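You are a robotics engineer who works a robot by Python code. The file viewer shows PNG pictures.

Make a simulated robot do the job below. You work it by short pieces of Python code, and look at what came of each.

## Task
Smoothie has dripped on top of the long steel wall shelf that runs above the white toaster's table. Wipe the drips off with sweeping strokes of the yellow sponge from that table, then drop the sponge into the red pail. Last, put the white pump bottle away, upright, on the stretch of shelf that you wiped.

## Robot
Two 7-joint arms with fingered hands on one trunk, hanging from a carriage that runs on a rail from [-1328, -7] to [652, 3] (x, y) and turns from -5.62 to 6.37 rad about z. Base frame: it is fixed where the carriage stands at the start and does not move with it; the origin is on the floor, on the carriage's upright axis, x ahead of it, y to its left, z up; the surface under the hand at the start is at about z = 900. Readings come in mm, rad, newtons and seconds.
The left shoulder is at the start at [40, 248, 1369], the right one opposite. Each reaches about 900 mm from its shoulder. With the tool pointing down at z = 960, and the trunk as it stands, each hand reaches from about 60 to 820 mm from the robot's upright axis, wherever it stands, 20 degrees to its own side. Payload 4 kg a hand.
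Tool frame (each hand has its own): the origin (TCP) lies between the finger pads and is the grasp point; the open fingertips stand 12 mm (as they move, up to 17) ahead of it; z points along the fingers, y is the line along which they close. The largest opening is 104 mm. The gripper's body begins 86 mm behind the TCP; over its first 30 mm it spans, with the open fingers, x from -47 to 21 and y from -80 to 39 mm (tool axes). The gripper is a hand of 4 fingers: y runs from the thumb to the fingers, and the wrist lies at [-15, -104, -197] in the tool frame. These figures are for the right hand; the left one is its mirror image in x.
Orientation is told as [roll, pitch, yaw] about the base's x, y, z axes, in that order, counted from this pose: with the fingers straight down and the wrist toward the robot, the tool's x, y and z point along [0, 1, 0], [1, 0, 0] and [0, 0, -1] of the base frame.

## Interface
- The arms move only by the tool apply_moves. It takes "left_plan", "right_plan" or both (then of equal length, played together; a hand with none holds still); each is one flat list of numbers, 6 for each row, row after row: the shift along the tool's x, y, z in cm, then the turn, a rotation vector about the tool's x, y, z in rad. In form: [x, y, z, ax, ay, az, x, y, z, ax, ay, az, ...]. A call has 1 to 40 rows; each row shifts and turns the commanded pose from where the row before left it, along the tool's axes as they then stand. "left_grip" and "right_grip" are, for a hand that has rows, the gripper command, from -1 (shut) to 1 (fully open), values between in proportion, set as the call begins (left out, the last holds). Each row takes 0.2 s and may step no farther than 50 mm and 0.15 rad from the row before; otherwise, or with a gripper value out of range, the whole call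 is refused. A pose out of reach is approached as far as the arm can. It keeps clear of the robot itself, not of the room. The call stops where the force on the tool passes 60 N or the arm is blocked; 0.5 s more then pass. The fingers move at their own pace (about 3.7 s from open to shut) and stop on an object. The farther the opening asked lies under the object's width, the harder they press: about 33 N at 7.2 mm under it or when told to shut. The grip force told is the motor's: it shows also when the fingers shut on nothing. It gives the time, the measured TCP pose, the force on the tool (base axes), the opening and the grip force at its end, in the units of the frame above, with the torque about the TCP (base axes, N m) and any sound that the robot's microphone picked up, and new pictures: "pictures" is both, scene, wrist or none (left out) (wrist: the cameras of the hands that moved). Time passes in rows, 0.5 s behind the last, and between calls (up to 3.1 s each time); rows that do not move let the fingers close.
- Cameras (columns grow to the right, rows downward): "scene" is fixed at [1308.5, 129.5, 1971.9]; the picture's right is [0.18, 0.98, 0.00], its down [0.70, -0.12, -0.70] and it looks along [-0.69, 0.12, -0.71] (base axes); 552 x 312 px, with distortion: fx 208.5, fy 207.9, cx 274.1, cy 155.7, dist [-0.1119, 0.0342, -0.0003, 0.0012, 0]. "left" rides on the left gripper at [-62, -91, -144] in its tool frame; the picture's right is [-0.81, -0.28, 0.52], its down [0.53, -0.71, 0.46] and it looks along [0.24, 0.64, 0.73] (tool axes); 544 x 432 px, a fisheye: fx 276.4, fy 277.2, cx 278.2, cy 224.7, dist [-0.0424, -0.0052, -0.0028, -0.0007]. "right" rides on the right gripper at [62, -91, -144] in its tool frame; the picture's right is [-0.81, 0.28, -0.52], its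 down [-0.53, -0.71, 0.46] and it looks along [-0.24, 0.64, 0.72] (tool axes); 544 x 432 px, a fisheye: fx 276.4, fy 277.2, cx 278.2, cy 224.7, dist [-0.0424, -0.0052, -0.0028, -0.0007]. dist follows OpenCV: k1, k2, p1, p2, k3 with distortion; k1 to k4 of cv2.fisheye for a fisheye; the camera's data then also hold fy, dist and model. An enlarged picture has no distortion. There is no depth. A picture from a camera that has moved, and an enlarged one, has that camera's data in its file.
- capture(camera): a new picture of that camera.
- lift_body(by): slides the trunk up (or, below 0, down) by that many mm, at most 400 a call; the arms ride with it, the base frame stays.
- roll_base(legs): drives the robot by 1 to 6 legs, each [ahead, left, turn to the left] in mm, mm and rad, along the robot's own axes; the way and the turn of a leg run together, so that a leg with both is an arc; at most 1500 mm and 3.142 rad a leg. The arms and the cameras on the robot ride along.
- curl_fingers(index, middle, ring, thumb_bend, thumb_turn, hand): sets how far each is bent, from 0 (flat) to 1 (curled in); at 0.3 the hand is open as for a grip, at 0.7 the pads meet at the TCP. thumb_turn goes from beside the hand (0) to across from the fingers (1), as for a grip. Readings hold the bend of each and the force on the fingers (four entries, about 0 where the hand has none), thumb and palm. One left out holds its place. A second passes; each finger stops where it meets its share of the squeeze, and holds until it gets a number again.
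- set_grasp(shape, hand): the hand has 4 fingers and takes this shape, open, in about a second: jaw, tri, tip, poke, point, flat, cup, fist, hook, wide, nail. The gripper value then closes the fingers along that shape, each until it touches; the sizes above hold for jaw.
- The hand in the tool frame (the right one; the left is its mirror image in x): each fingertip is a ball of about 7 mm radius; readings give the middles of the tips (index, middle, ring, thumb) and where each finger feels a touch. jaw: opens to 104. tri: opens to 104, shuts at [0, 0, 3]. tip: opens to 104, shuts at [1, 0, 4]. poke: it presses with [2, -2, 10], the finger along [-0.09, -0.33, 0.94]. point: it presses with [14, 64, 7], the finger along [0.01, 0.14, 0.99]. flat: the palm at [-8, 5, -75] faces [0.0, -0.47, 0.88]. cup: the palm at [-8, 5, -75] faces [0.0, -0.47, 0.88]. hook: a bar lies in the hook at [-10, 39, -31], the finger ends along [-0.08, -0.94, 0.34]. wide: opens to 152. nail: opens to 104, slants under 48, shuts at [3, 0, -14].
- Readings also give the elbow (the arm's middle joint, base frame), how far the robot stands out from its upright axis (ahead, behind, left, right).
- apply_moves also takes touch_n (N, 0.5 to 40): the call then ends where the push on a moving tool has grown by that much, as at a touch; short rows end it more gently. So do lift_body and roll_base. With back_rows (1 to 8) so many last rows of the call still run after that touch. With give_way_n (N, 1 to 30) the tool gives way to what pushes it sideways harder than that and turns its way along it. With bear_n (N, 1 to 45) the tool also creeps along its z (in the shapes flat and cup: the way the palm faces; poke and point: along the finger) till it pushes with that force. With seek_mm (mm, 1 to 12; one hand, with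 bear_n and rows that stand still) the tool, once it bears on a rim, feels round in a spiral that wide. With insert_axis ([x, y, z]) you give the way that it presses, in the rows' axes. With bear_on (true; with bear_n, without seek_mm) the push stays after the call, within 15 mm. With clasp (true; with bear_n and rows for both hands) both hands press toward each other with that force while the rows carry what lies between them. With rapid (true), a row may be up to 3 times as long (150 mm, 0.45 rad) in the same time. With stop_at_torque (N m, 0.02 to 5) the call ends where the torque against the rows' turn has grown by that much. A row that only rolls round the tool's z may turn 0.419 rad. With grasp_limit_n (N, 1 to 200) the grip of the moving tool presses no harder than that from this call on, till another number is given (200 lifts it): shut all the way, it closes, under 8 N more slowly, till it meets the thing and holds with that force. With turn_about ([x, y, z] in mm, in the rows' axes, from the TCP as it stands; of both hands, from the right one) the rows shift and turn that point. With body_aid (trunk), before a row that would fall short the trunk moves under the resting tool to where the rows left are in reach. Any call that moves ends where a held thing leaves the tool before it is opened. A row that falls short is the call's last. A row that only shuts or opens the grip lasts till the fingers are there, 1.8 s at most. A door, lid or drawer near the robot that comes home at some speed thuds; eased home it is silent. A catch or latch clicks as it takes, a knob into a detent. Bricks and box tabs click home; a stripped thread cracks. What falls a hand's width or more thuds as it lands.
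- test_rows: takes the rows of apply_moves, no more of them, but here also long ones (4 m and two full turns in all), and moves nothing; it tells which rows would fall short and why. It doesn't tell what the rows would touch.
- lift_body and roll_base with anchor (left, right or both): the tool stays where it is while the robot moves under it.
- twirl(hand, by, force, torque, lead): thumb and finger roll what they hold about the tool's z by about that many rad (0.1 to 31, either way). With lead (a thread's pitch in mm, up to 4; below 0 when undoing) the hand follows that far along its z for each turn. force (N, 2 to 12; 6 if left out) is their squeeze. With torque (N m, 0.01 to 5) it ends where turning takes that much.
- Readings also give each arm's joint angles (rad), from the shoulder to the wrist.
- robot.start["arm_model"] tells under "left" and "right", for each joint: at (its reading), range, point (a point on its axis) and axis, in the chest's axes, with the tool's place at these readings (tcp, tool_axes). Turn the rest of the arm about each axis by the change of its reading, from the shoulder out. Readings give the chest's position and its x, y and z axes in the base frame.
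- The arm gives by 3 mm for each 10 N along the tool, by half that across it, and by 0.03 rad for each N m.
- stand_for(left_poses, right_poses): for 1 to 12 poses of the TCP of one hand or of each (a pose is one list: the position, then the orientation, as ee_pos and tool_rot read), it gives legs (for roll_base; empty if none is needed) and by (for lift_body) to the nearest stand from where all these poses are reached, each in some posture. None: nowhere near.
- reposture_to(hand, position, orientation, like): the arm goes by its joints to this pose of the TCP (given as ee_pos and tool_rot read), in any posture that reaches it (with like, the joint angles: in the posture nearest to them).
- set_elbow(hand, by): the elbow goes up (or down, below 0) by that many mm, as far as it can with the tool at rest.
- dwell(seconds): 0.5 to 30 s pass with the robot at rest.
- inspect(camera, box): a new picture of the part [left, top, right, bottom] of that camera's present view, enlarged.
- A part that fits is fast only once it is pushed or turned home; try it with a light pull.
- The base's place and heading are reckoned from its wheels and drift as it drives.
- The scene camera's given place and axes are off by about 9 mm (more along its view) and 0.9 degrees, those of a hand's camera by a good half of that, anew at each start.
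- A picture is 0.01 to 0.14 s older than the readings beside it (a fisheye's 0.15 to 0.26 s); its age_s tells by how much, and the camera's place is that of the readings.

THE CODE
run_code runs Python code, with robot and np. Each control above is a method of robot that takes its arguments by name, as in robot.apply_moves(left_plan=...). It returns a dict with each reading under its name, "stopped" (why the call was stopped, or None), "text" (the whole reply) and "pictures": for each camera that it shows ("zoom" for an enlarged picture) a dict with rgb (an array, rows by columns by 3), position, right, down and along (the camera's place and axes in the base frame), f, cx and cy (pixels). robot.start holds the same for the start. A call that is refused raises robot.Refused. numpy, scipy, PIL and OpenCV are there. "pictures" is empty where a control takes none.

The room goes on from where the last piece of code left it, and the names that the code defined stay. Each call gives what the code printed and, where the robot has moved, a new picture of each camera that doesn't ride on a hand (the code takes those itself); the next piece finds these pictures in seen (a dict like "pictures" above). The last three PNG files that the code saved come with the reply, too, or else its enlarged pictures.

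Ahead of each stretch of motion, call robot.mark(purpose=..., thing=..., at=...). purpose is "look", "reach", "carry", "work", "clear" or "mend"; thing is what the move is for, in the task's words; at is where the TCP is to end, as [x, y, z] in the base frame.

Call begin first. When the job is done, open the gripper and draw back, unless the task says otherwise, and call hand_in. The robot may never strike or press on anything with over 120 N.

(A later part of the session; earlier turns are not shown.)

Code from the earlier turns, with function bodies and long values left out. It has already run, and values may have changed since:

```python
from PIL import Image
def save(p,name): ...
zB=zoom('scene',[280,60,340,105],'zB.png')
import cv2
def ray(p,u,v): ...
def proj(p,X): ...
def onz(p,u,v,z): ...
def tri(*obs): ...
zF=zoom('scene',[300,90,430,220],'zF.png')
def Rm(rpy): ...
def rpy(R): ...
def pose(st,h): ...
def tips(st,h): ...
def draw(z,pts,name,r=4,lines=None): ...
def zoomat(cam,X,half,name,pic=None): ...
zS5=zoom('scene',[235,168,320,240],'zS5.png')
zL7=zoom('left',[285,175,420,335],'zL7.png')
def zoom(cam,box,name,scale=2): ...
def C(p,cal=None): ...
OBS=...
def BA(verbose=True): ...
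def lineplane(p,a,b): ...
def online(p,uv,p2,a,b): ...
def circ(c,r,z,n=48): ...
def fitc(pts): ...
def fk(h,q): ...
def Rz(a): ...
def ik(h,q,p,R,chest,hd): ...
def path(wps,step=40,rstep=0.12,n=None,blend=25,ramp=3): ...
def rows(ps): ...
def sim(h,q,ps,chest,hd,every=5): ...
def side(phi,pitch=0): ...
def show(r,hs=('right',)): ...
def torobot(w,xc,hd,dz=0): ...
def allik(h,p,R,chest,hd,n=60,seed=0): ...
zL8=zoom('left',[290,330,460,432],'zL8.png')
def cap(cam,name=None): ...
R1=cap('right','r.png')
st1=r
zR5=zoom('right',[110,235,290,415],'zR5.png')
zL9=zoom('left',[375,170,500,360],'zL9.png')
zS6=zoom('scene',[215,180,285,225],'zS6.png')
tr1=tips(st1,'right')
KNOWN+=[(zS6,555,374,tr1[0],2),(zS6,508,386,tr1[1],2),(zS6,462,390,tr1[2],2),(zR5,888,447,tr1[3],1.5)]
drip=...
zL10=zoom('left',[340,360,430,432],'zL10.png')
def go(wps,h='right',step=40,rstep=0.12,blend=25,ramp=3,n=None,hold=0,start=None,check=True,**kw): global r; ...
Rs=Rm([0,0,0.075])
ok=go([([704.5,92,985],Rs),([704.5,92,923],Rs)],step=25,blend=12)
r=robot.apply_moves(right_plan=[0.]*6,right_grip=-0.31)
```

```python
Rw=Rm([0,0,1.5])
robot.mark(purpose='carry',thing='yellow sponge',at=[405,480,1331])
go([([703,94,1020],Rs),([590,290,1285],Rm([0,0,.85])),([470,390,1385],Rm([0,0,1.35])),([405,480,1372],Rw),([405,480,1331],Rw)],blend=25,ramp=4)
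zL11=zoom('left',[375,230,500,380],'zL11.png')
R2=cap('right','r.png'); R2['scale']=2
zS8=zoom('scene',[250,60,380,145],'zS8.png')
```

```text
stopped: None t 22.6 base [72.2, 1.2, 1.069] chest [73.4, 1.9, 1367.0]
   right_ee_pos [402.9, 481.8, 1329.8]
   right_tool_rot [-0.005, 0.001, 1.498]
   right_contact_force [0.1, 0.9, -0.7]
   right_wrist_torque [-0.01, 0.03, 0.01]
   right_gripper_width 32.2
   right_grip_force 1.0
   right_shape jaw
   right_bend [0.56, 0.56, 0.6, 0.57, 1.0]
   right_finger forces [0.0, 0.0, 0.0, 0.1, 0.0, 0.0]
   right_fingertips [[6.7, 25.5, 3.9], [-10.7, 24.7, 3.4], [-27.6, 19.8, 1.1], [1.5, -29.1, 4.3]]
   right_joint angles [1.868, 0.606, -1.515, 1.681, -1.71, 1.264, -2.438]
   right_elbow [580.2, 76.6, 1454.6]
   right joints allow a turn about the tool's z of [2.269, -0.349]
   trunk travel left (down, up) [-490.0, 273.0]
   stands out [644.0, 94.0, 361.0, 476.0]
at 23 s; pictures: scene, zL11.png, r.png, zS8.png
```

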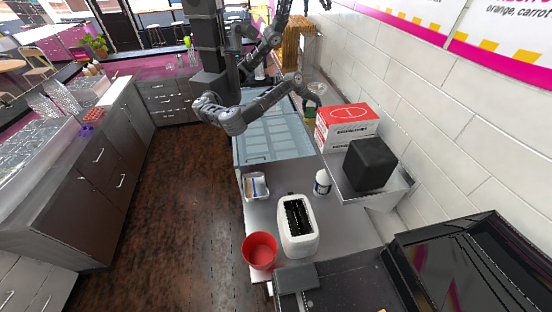

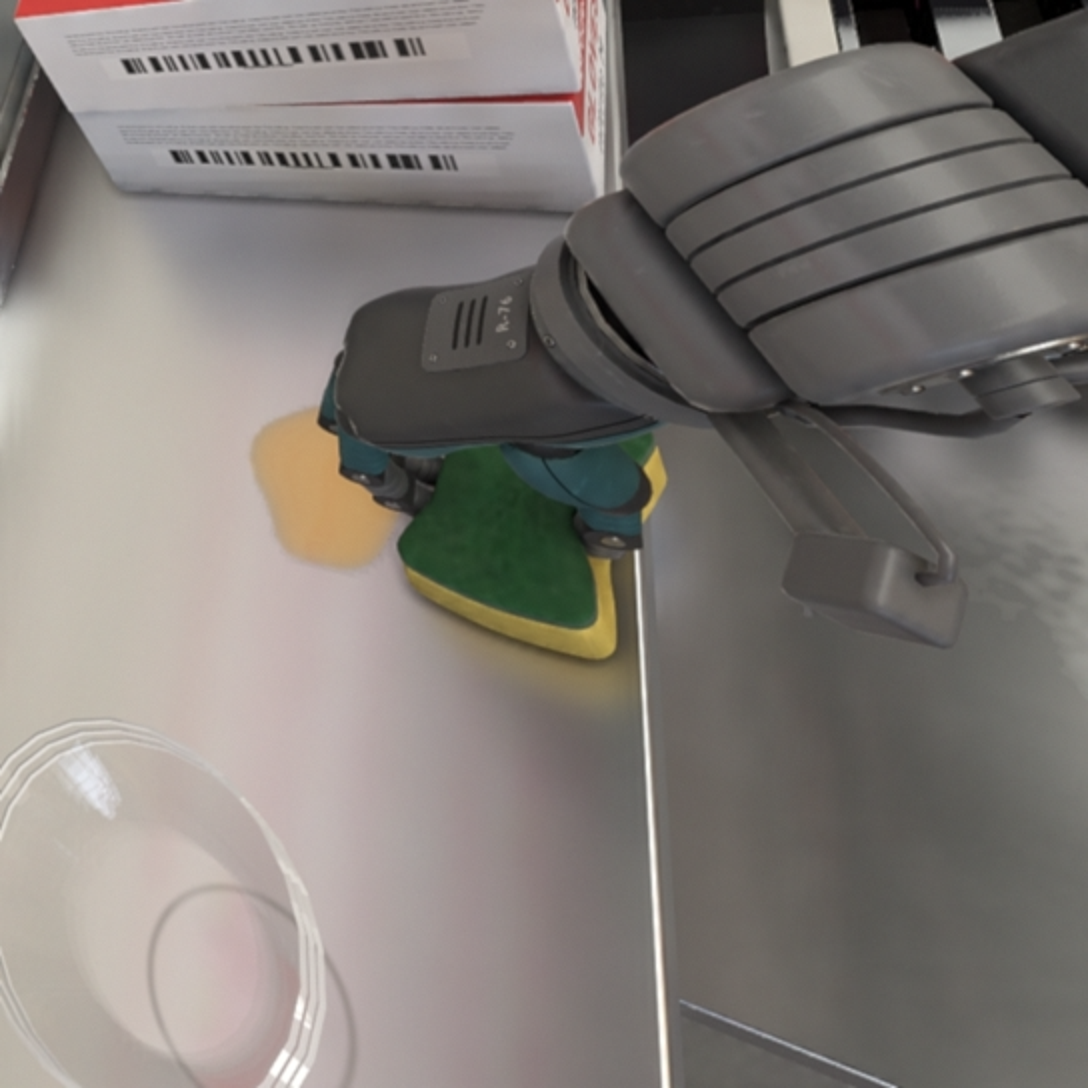

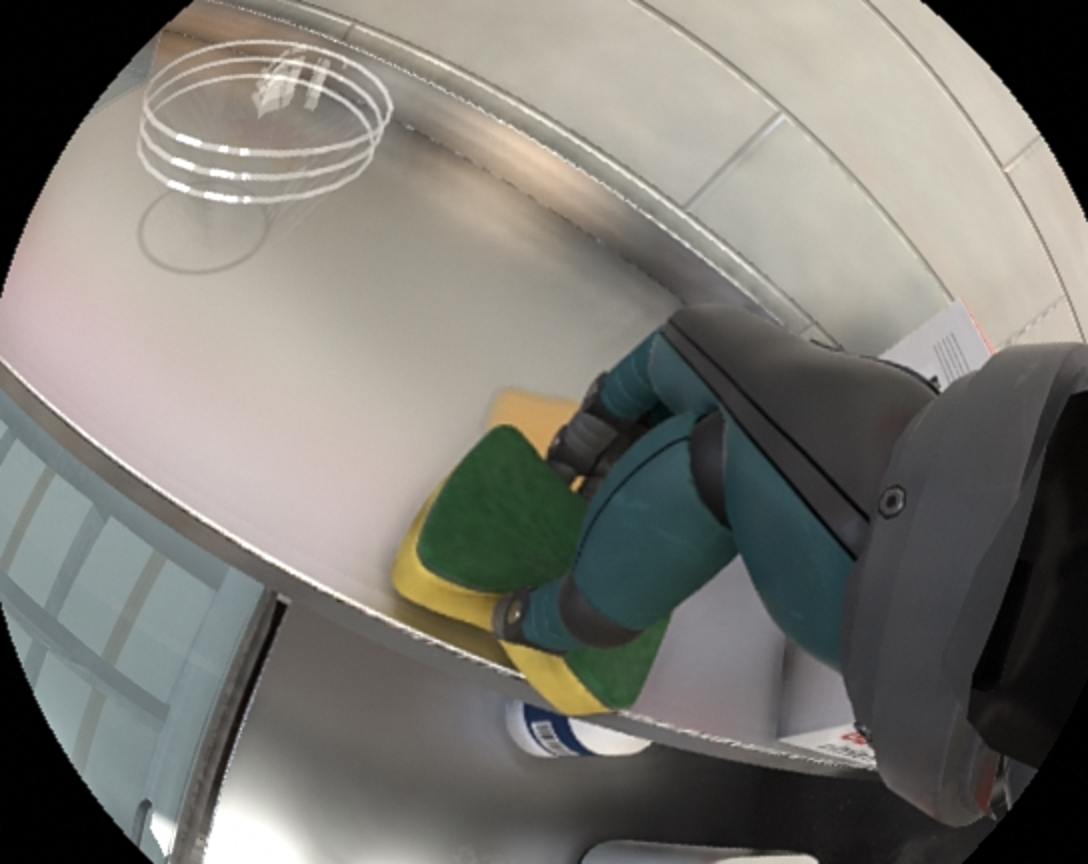

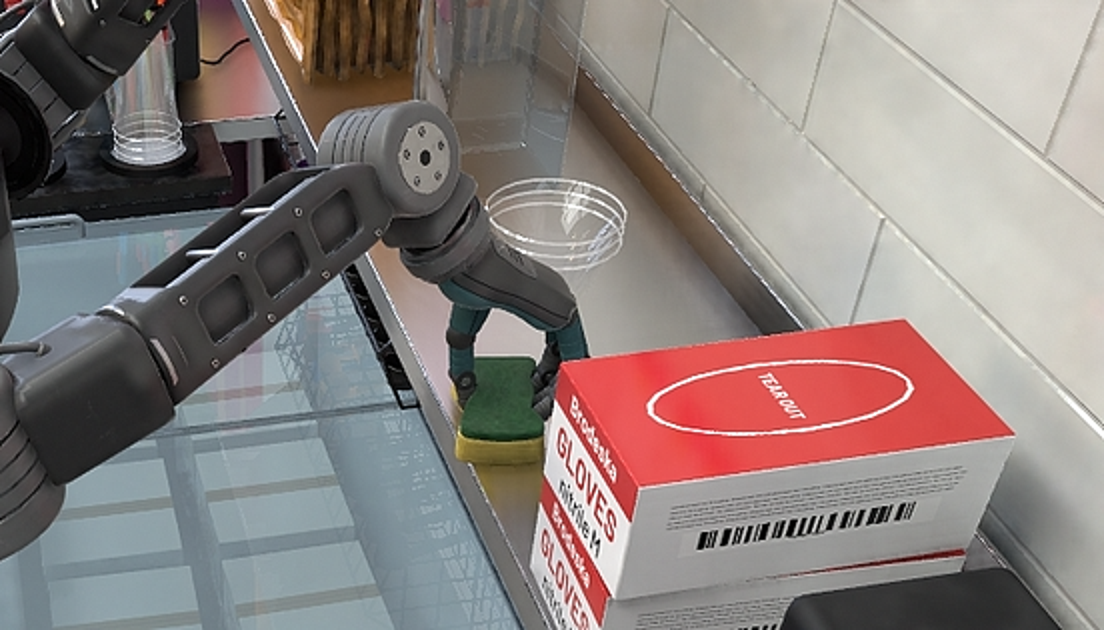

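```python
def strokes(pts,n=7,lead=0):
    p,R=pose(r,'right'); ps=[(p,R)]*(1+lead)
    for x,y in pts:
        a=ps[-1][0]; b=np.array([x,y,p[2]])
        for i in range(1,n+1): ps.append((a+(b-a)*(1-np.cos(np.pi*i/n))/2,Rw))
    return rows(ps)
pl=strokes([(405,620),(408,482)],lead=4)
T=robot.test_rows(right_plan=pl); print(T['text'])
if T['text'].startswith('every row'):
    robot.mark(purpose='work',thing='smoothie drips on the shelf',at=[408,482,1320])
    r=robot.apply_moves(right_plan=pl,bear_n=5); show(r)
    zL11=zoom('left',[375,230,500,380],'zL11.png')
    R2=cap('right','r.png'); R2['scale']=2
    zS8=zoom('scene',[280,85,350,130],'zS8.png')
```

```text
every row is in reach
right fingertips at the last pose, as now bent (base frame): [[404.0, 506.0, 1326.0], [421.0, 505.0, 1326.0], [438.0, 499.0, 1329.0], [406.0, 452.0, 1326.0]]
stopped: None t 26.7 base [72.2, 1.1, 1.069] chest [73.5, 2.2, 1367.0]
   right_ee_pos [409.1, 482.7, 1318.4]
   right_tool_rot [0.003, -0.004, 1.505]
   right_contact_force [0.1, 1.4, 4.0]
   right_wrist_torque [-0.01, -0.07, 0.02]
   right_gripper_width 32.8
   right_grip_force 0.5
   right_shape jaw
   right_bend [0.56, 0.57, 0.59, 0.57, 1.0]
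   right_finger forces [0.0, 0.0, 0.1, 0.0, 0.0, 0.0]
   right_fingertips [[6.7, 25.5, 3.9], [-10.9, 24.1, 4.2], [-28.4, 20.9, 0.8], [1.0, -28.8, 3.3]]
   right_joint angles [1.834, 0.623, -1.504, 1.689, -1.731, 1.244, -2.45]
   right_elbow [584.6, 74.2, 1442.5]
   right joints allow a turn about the tool's z of [2.269, -0.349]
   trunk travel left (down, up) [-490.0, 273.0]
   stands out [648.0, 94.0, 361.0, 482.0]
at 27 s; pictures: scene, zL11.png, r.png, zS8.png
```

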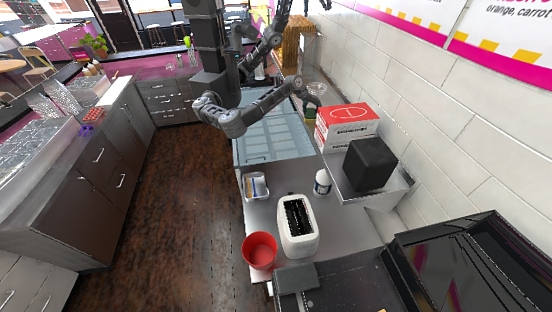

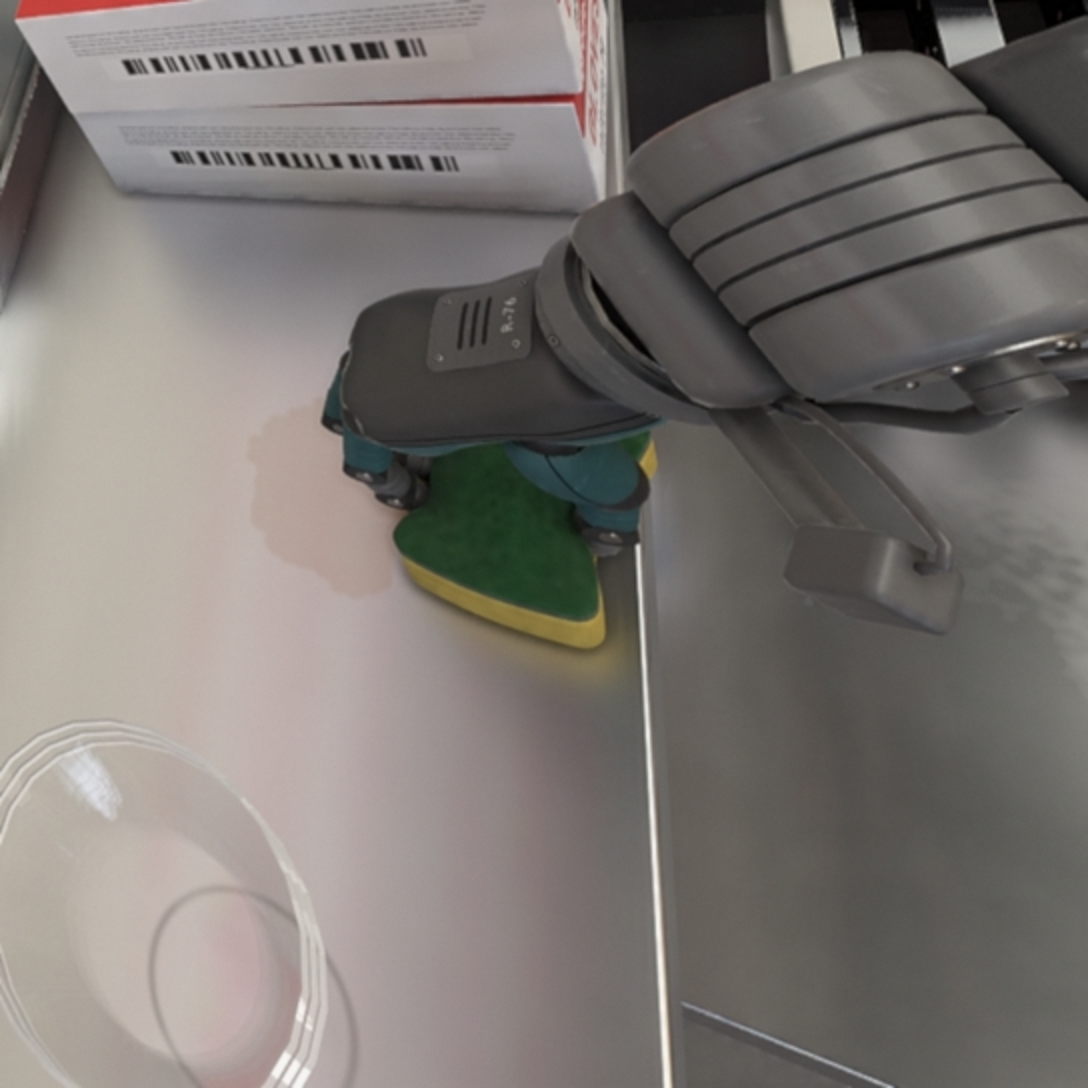

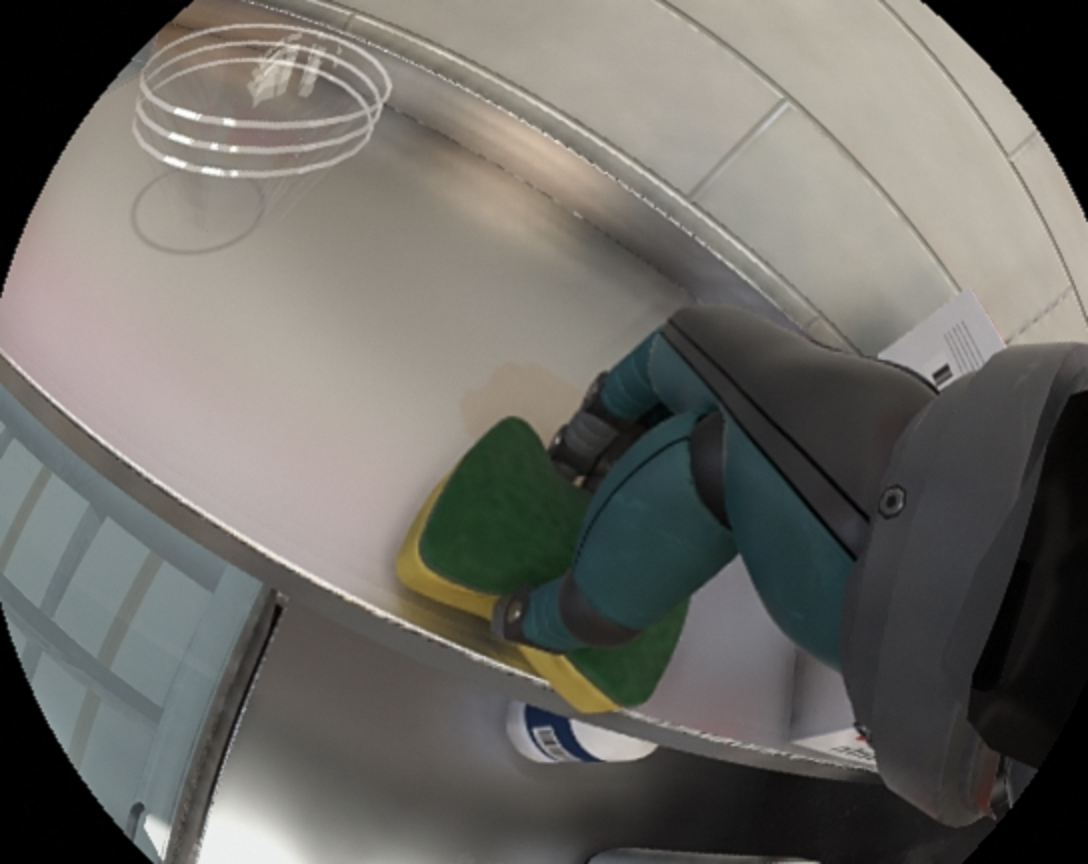

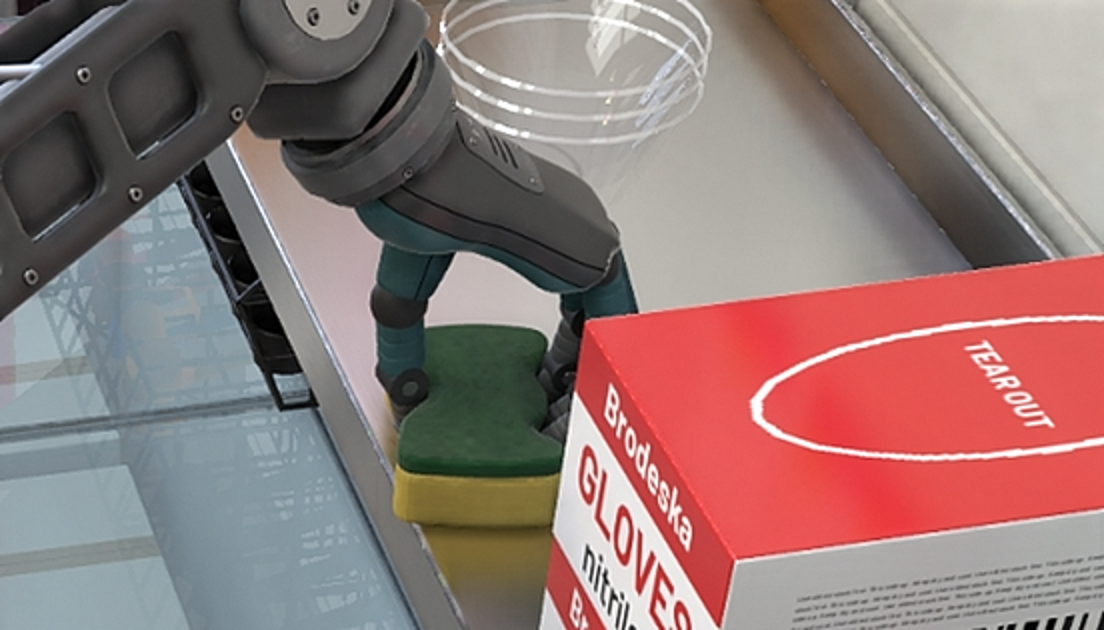

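```python
print([onz(C(zL11),*q,1301).round() for q in [(248,440),(252,520),(355,597),(310,403)]])
pl=strokes([(388,620),(385,482),(428,620),(428,482)])
T=robot.test_rows(right_plan=pl); print(T['text'])
if T['text'].startswith('every row'):
    robot.mark(purpose='work',thing='smoothie drips on the shelf',at=[428,482,1318])
    r=robot.apply_moves(right_plan=pl,bear_n=6); show(r)
    zL11=zoom('left',[375,230,500,380],'zL11.png')
    R2=cap('right','r.png'); R2['scale']=2
    zS8=zoom('scene',[280,85,350,130],'zS8.png')
```

```text
[array([ 426.,  585., 1301.]), array([ 386.,  578., 1301.]), array([ 362.,  535., 1301.]), array([ 451.,  561., 1301.])]
every row is in reach
right fingertips at the last pose, as now bent (base frame): [[423.0, 507.0, 1313.0], [439.0, 505.0, 1313.0], [456.0, 500.0, 1316.0], [424.0, 454.0, 1314.0]]
stopped: None t 32.7 base [72.2, 1.2, 1.069] chest [73.6, 2.3, 1367.0]
   right_ee_pos [426.8, 482.5, 1315.8]
   right_tool_rot [0.002, -0.002, 1.497]
   right_contact_force [-0.8, 3.0, 5.8]
   right_wrist_torque [0.03, -0.07, 0.0]
   right_gripper_width 32.9
   right_grip_force 0.9
   right_shape jaw
   right_bend [0.56, 0.56, 0.58, 0.58, 1.0]
   right_finger forces [0.0, 0.0, 0.1, 0.1, 0.1, 0.1]
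   right_fingertips [[6.7, 25.5, 3.9], [-11.1, 25.9, 4.6], [-28.0, 22.4, 0.3], [1.0, -28.8, 3.3]]
   right_joint angles [1.805, 0.649, -1.48, 1.676, -1.738, 1.253, -2.489]
   right_elbow [589.5, 69.4, 1434.9]
   right joints allow a turn about the tool's z of [2.443, -0.349]
   trunk travel left (down, up) [-490.0, 273.0]
   stands out [657.0, 94.0, 361.0, 491.0]
at 33 s; pictures: scene, zL11.png, r.png, zS8.png
```

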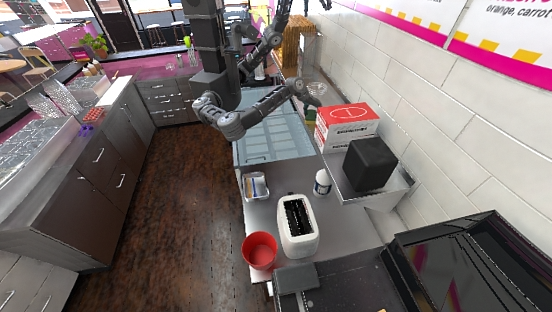

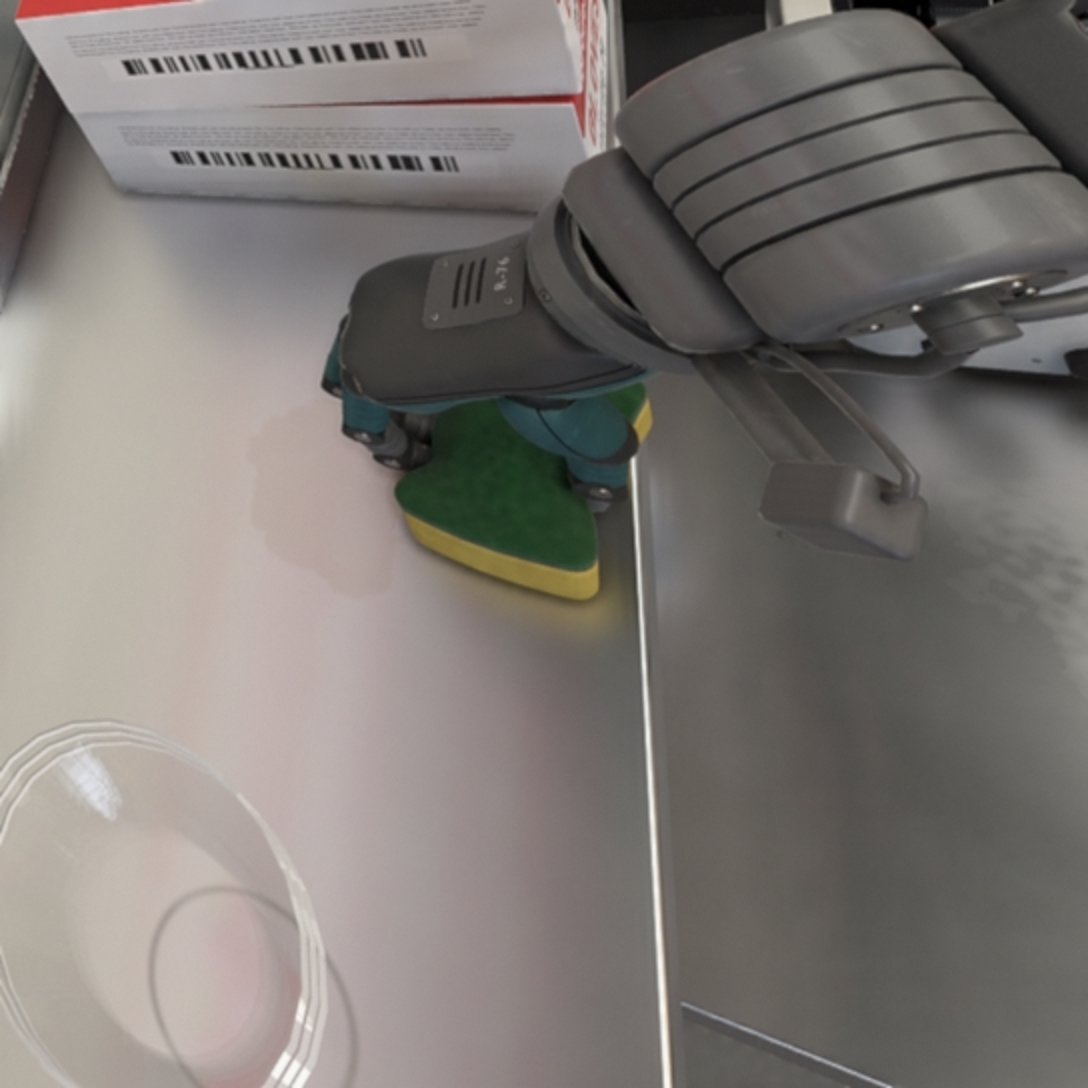

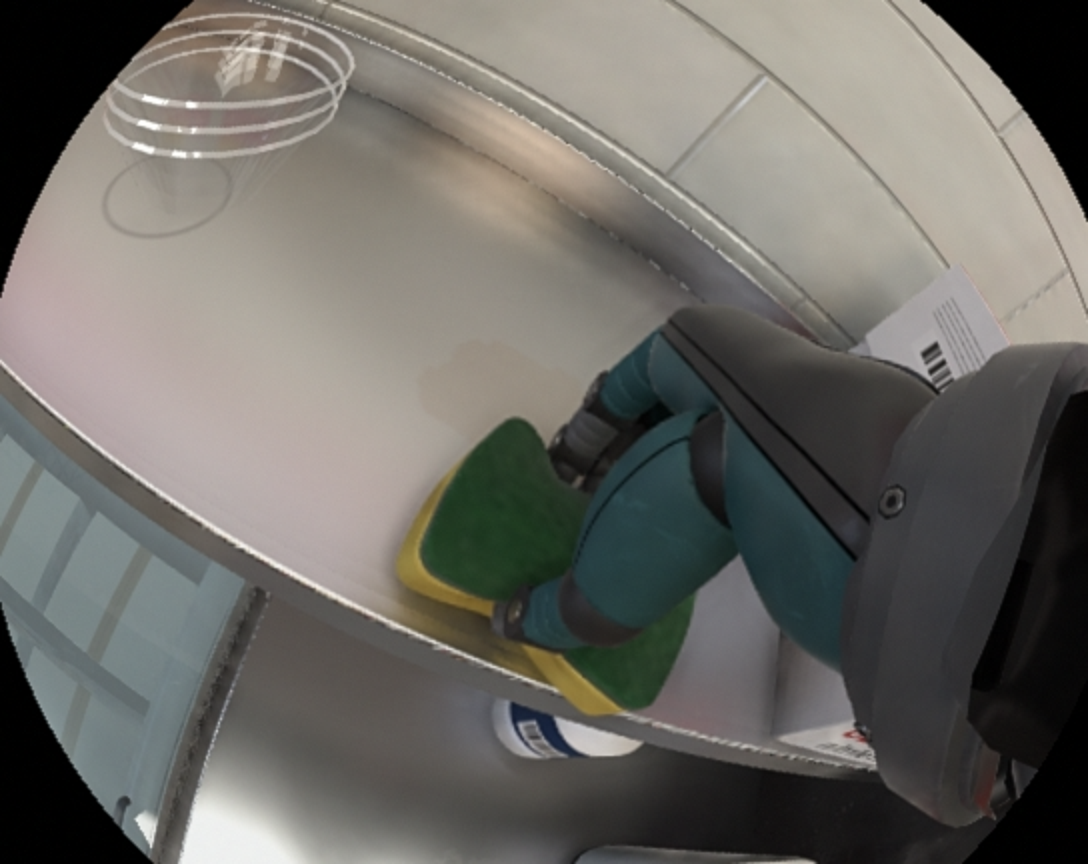

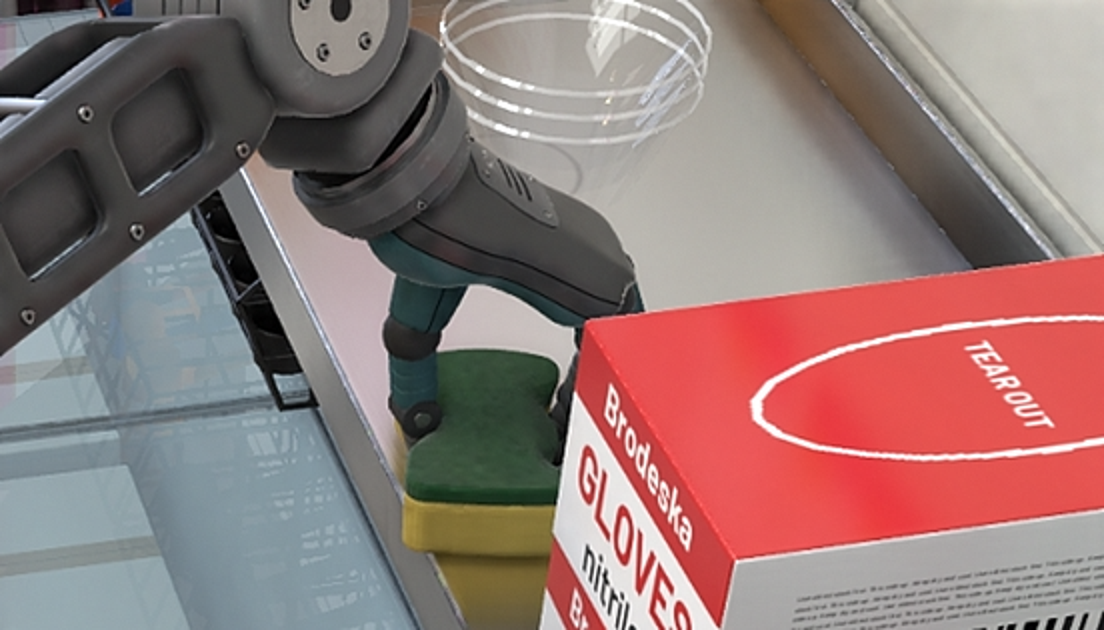

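```python
def top(z,x0=280,x1=560,y0=430,y1=720,zz=1301,s=3):
    xs=np.arange(x0,x1,1/s); ys=np.arange(y1,y0,-1/s); X,Y=np.meshgrid(xs,ys)
    q=dict(C(z)); q['scale']=1; uv=proj(q,np.c_[X.ravel(),Y.ravel(),np.full(X.size,zz)]).astype(np.float32).reshape(*X.shape,2)
    return cv2.remap(z['rgb'],uv[...,0],uv[...,1],cv2.INTER_LINEAR)
def tint(z):
    a=z['rgb'].astype(float)
    f=lambda u,v:a[v//2-4:v//2+5,u//2-4:u//2+5].mean((0,1))
    return (f(358,578)-f(358,616)).round(1),(f(290,545)-f(285,585)).round(1),(f(285,432)-f(280,395)).round(1)
za=zL11; print(tint(za))
r=robot.dwell(seconds=3)
zb=zoom('left',[375,230,500,380],'zL11.png'); print(tint(zb), r['time_s'])
def enh(z):
    t=top(z).astype(np.float32); b=cv2.GaussianBlur(t,(0,0),60); return np.clip(128+(cv2.GaussianBlur(t,(0,0),2)-b)*6,0,255).astype(np.uint8)
Image.fromarray(np.hstack([top(za),top(zb)])).save('t.png')
```

```text
(array([ -5.4,  -7.1, -11.2]), array([ -7. ,  -8.1, -10.5]), array([-0.7, -4. , -7.3]))
(array([-4.6, -6.2, -9. ]), array([-5.9, -6.7, -8.6]), array([-0. , -2.7, -4.8])) 35.7
at 36 s; pictures: scene, zL11.png, t.png
```

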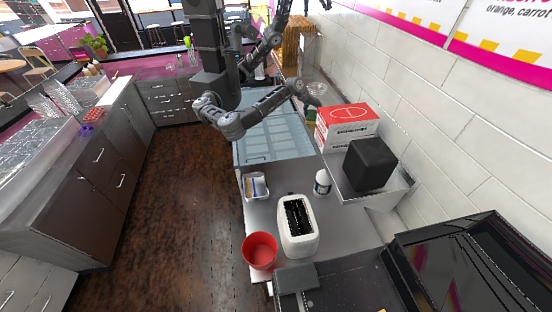

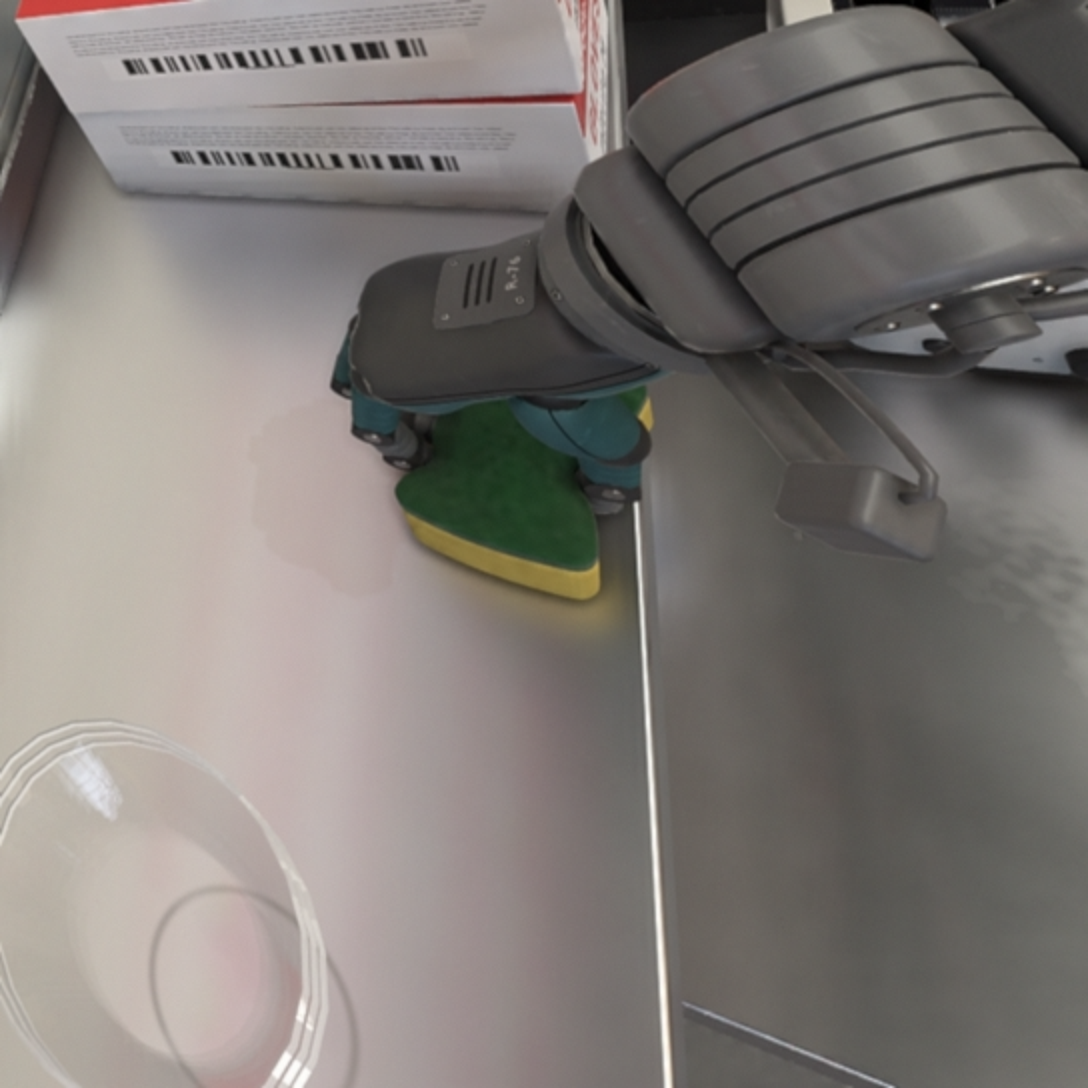

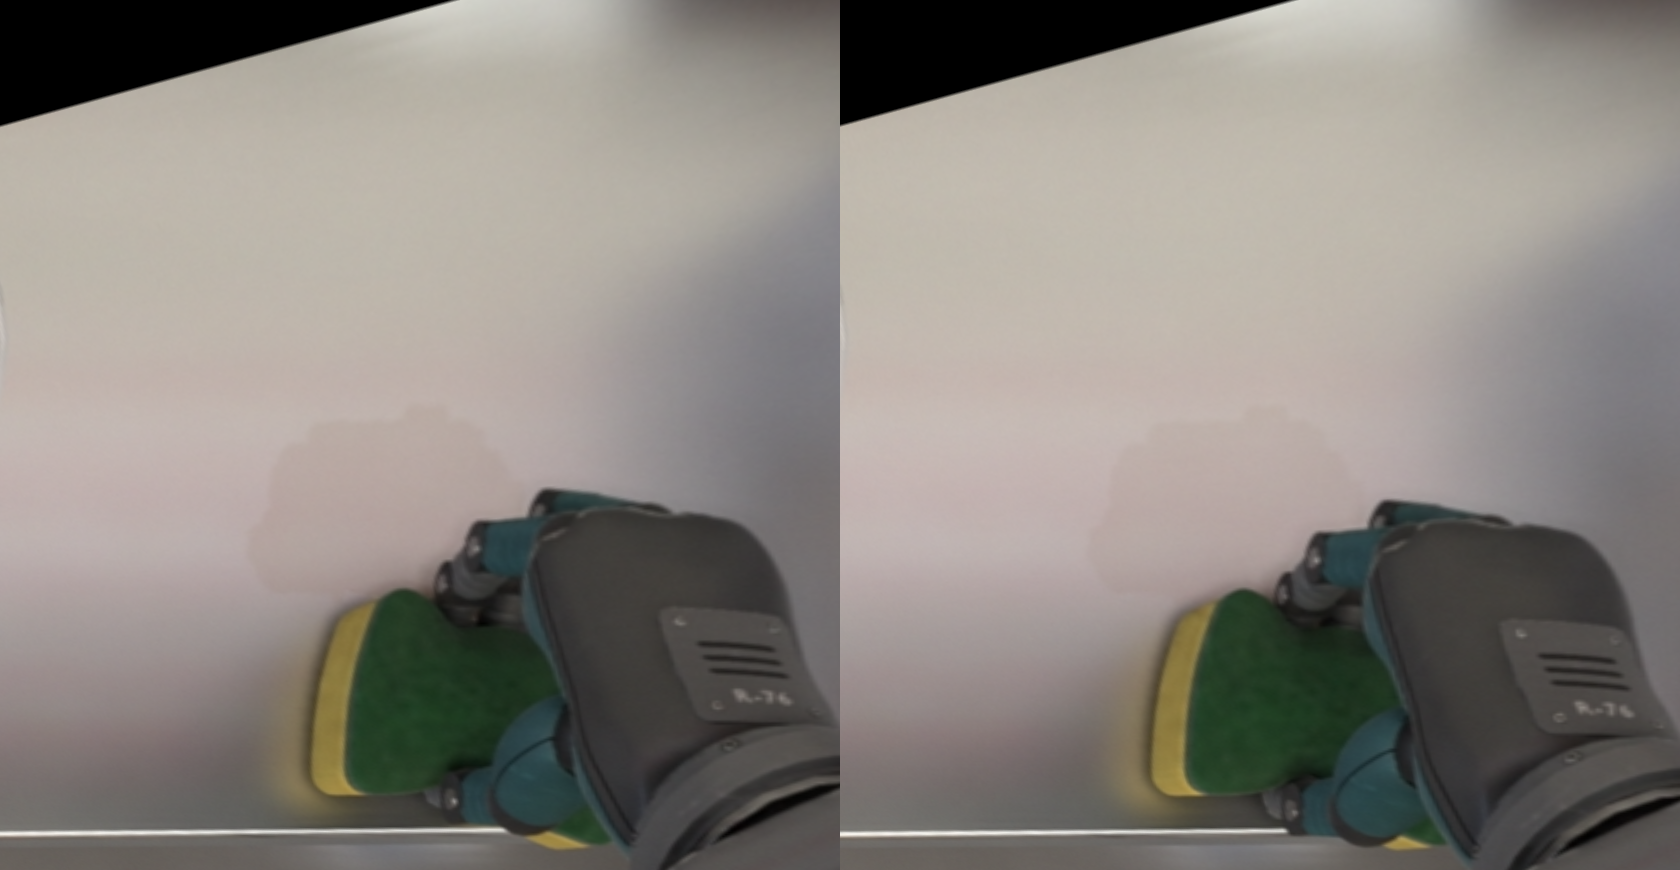

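```python
show(r)
z1=zoom('left',[300,300,520,432],'a.png')
z2=zoom('scene',[262,35,342,90],'b.png')
z3=zoom('right',[0,20,160,200],'c.png')
```

```text
stopped: None t 35.7 base [72.2, 1.2, 1.069] chest [73.6, 2.3, 1367.0]
   right_ee_pos [426.8, 482.5, 1315.9]
   right_tool_rot [0.004, 0.0, 1.497]
   right_contact_force [0.5, 2.6, 5.8]
   right_mean force [0.0, 2.49, 5.52]
   right_wrist_torque [0.0, -0.04, 0.01]
   right_gripper_width 32.9
   right_grip_force 0.2
   right_shape jaw
   right_bend [0.56, 0.56, 0.58, 0.58, 1.0]
   right_finger forces [0.0, 0.0, 0.1, 0.0, 0.0, 0.0]
   right_fingertips [[6.7, 25.5, 3.9], [-11.1, 25.9, 4.6], [-28.0, 22.4, 0.3], [1.0, -28.8, 3.3]]
   right_joint angles [1.805, 0.648, -1.48, 1.674, -1.737, 1.255, -2.491]
   right_elbow [589.5, 69.4, 1434.9]
   trunk travel left (down, up) [-490.0, 273.0]
   stands out [658.0, 94.0, 361.0, 490.0]
at 36 s; pictures: a.png, b.png, c.png
```

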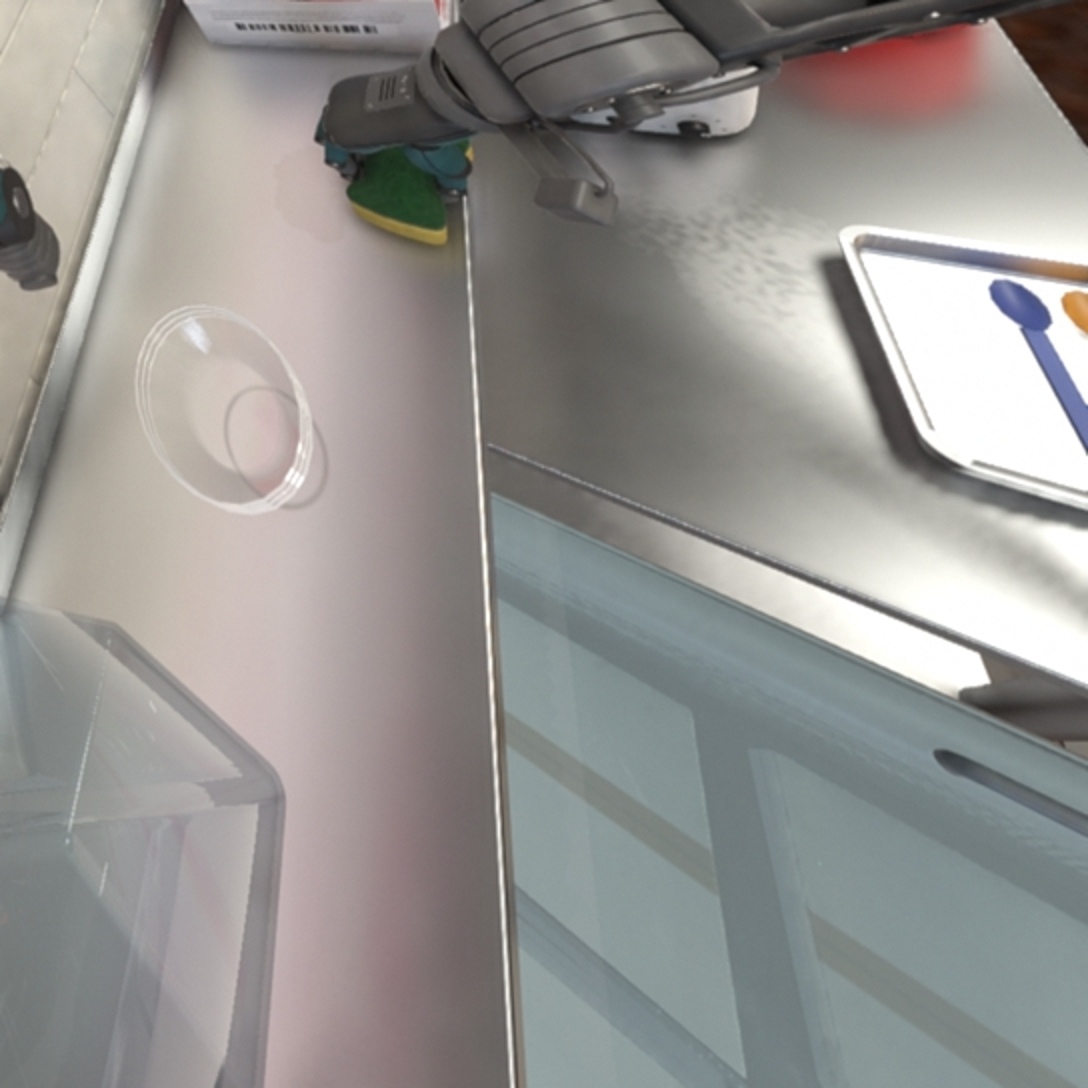

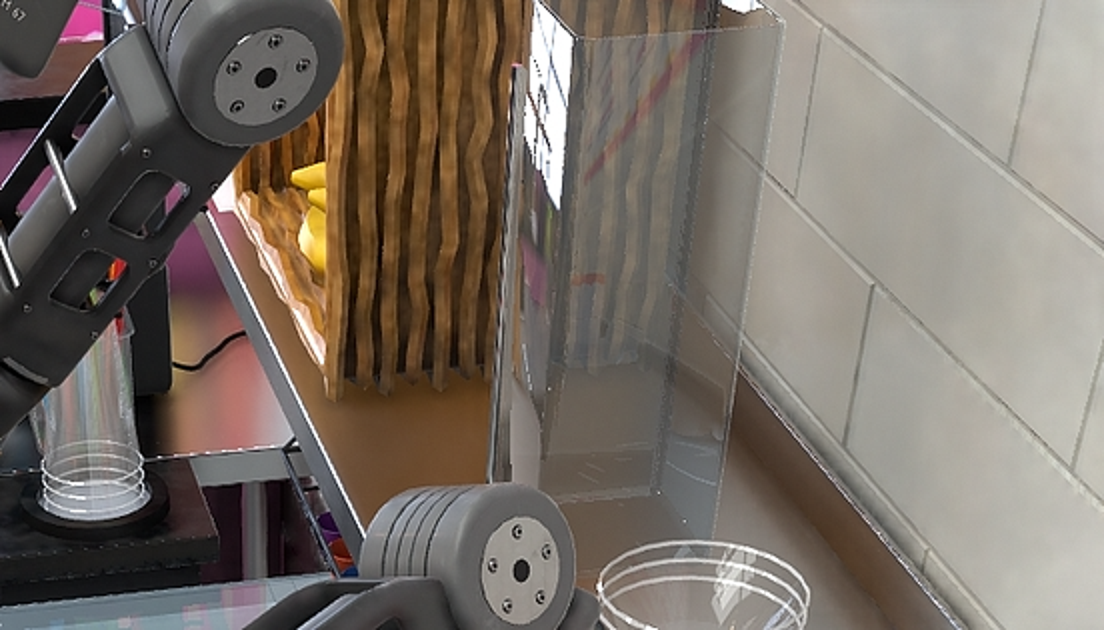

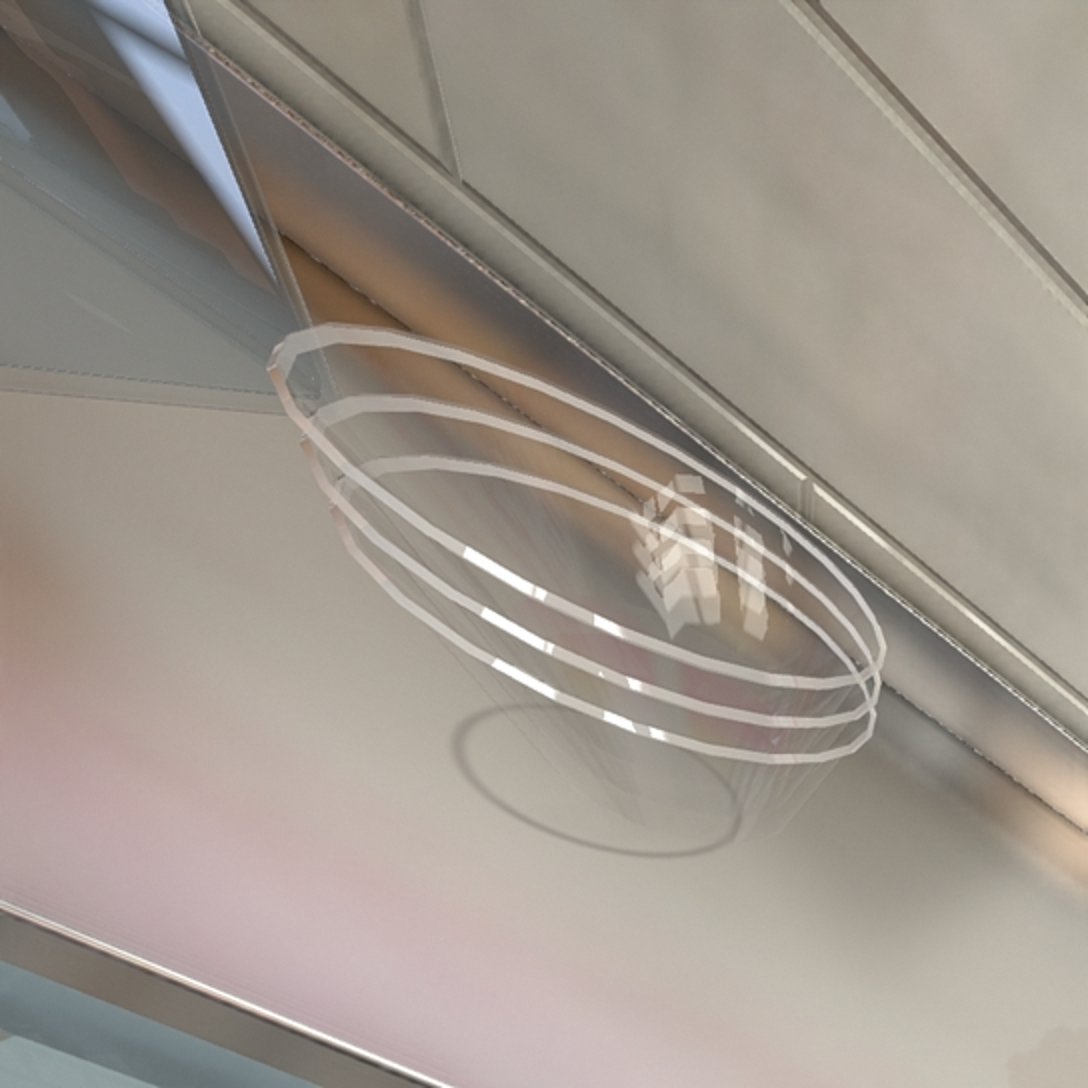

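```python
for zz in (1025,1030,1035):
  print('pail',zz,fitc([onz(C(zL7),*q,zz) for q in [(497,240),(560,112),(720,57),(850,105),(886,200),(810,328),(660,376),(540,335)]]),fitc([onz(C(R1),*q,zz) for q in [(532,175),(565,152),(640,182),(700,243),(714,292),(680,308),(620,281),(560,230)]]))
print('fridge foot',onz(C(zL7),430,322,902),onz(C(zL7),50,550,902))
Rp=Rm([0,0,0.35]); pp=np.array([957,108,1032.])-Rp@np.array([-5,-3,0])
robot.mark(purpose='carry',thing='yellow sponge',at=[float(x) for x in pp])
go([([430,476,1358],Rw),([500,350,1365],Rm([0,0,1.3])),([720,215,1270],Rm([0,0,.8])),([pp[0],pp[1],1125],Rp),(pp,Rp)],blend=22,ramp=4)
zL12=zoom('left',[375,230,500,380],'zL11.png')
R3=cap('right','r.png'); R3['scale']=2
zS9=zoom('scene',[215,205,325,285],'zS8.png')
```

```text
pail 1025 (array([961.908, 107.908]), np.float64(80.58274705282997)) (array([970.437, 109.909]), np.float64(82.02202645429927))
pail 1030 (array([958.639, 108.543]), np.float64(79.94142853092576)) (array([959.249, 110.662]), np.float64(79.57221535218937))
pail 1035 (array([955.37 , 109.179]), np.float64(79.30011000901324)) (array([948.061, 111.415]), np.float64(77.12240425007818))
fridge foot [1062.877  230.941  902.   ] [1064.328  488.545  902.   ]
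stopped: None t 41.3 base [72.2, 1.2, 1.069] chest [73.2, 0.3, 1368.2]
   right_ee_pos [961.8, 110.2, 1032.8]
   right_tool_rot [-0.006, -0.007, 0.353]
   right_contact_force [0.2, -0.4, 0.4]
   right_wrist_torque [0.0, -0.01, -0.02]
   right_gripper_width 32.3
   right_grip_force 0.6
   right_shape jaw
   right_bend [0.56, 0.56, 0.58, 0.58, 1.0]
   right_finger forces [0.0, 0.0, 0.0, 0.1, 0.0, 0.0]
   right_fingertips [[6.7, 25.5, 3.9], [-11.1, 25.9, 4.6], [-28.0, 22.4, 0.3], [1.0, -28.8, 3.3]]
   right_joint angles [1.429, 1.414, -1.808, 1.213, -1.943, 0.679, -2.346]
   right_elbow [626.0, -165.8, 1350.9]
   right joints allow a turn about the tool's z of [1.396, -0.175]
   trunk travel left (down, up) [-490.0, 273.0]
   stands out [603.0, 94.0, 362.0, 790.0]
at 41 s; pictures: scene, zL11.png, r.png, zS8.png
```

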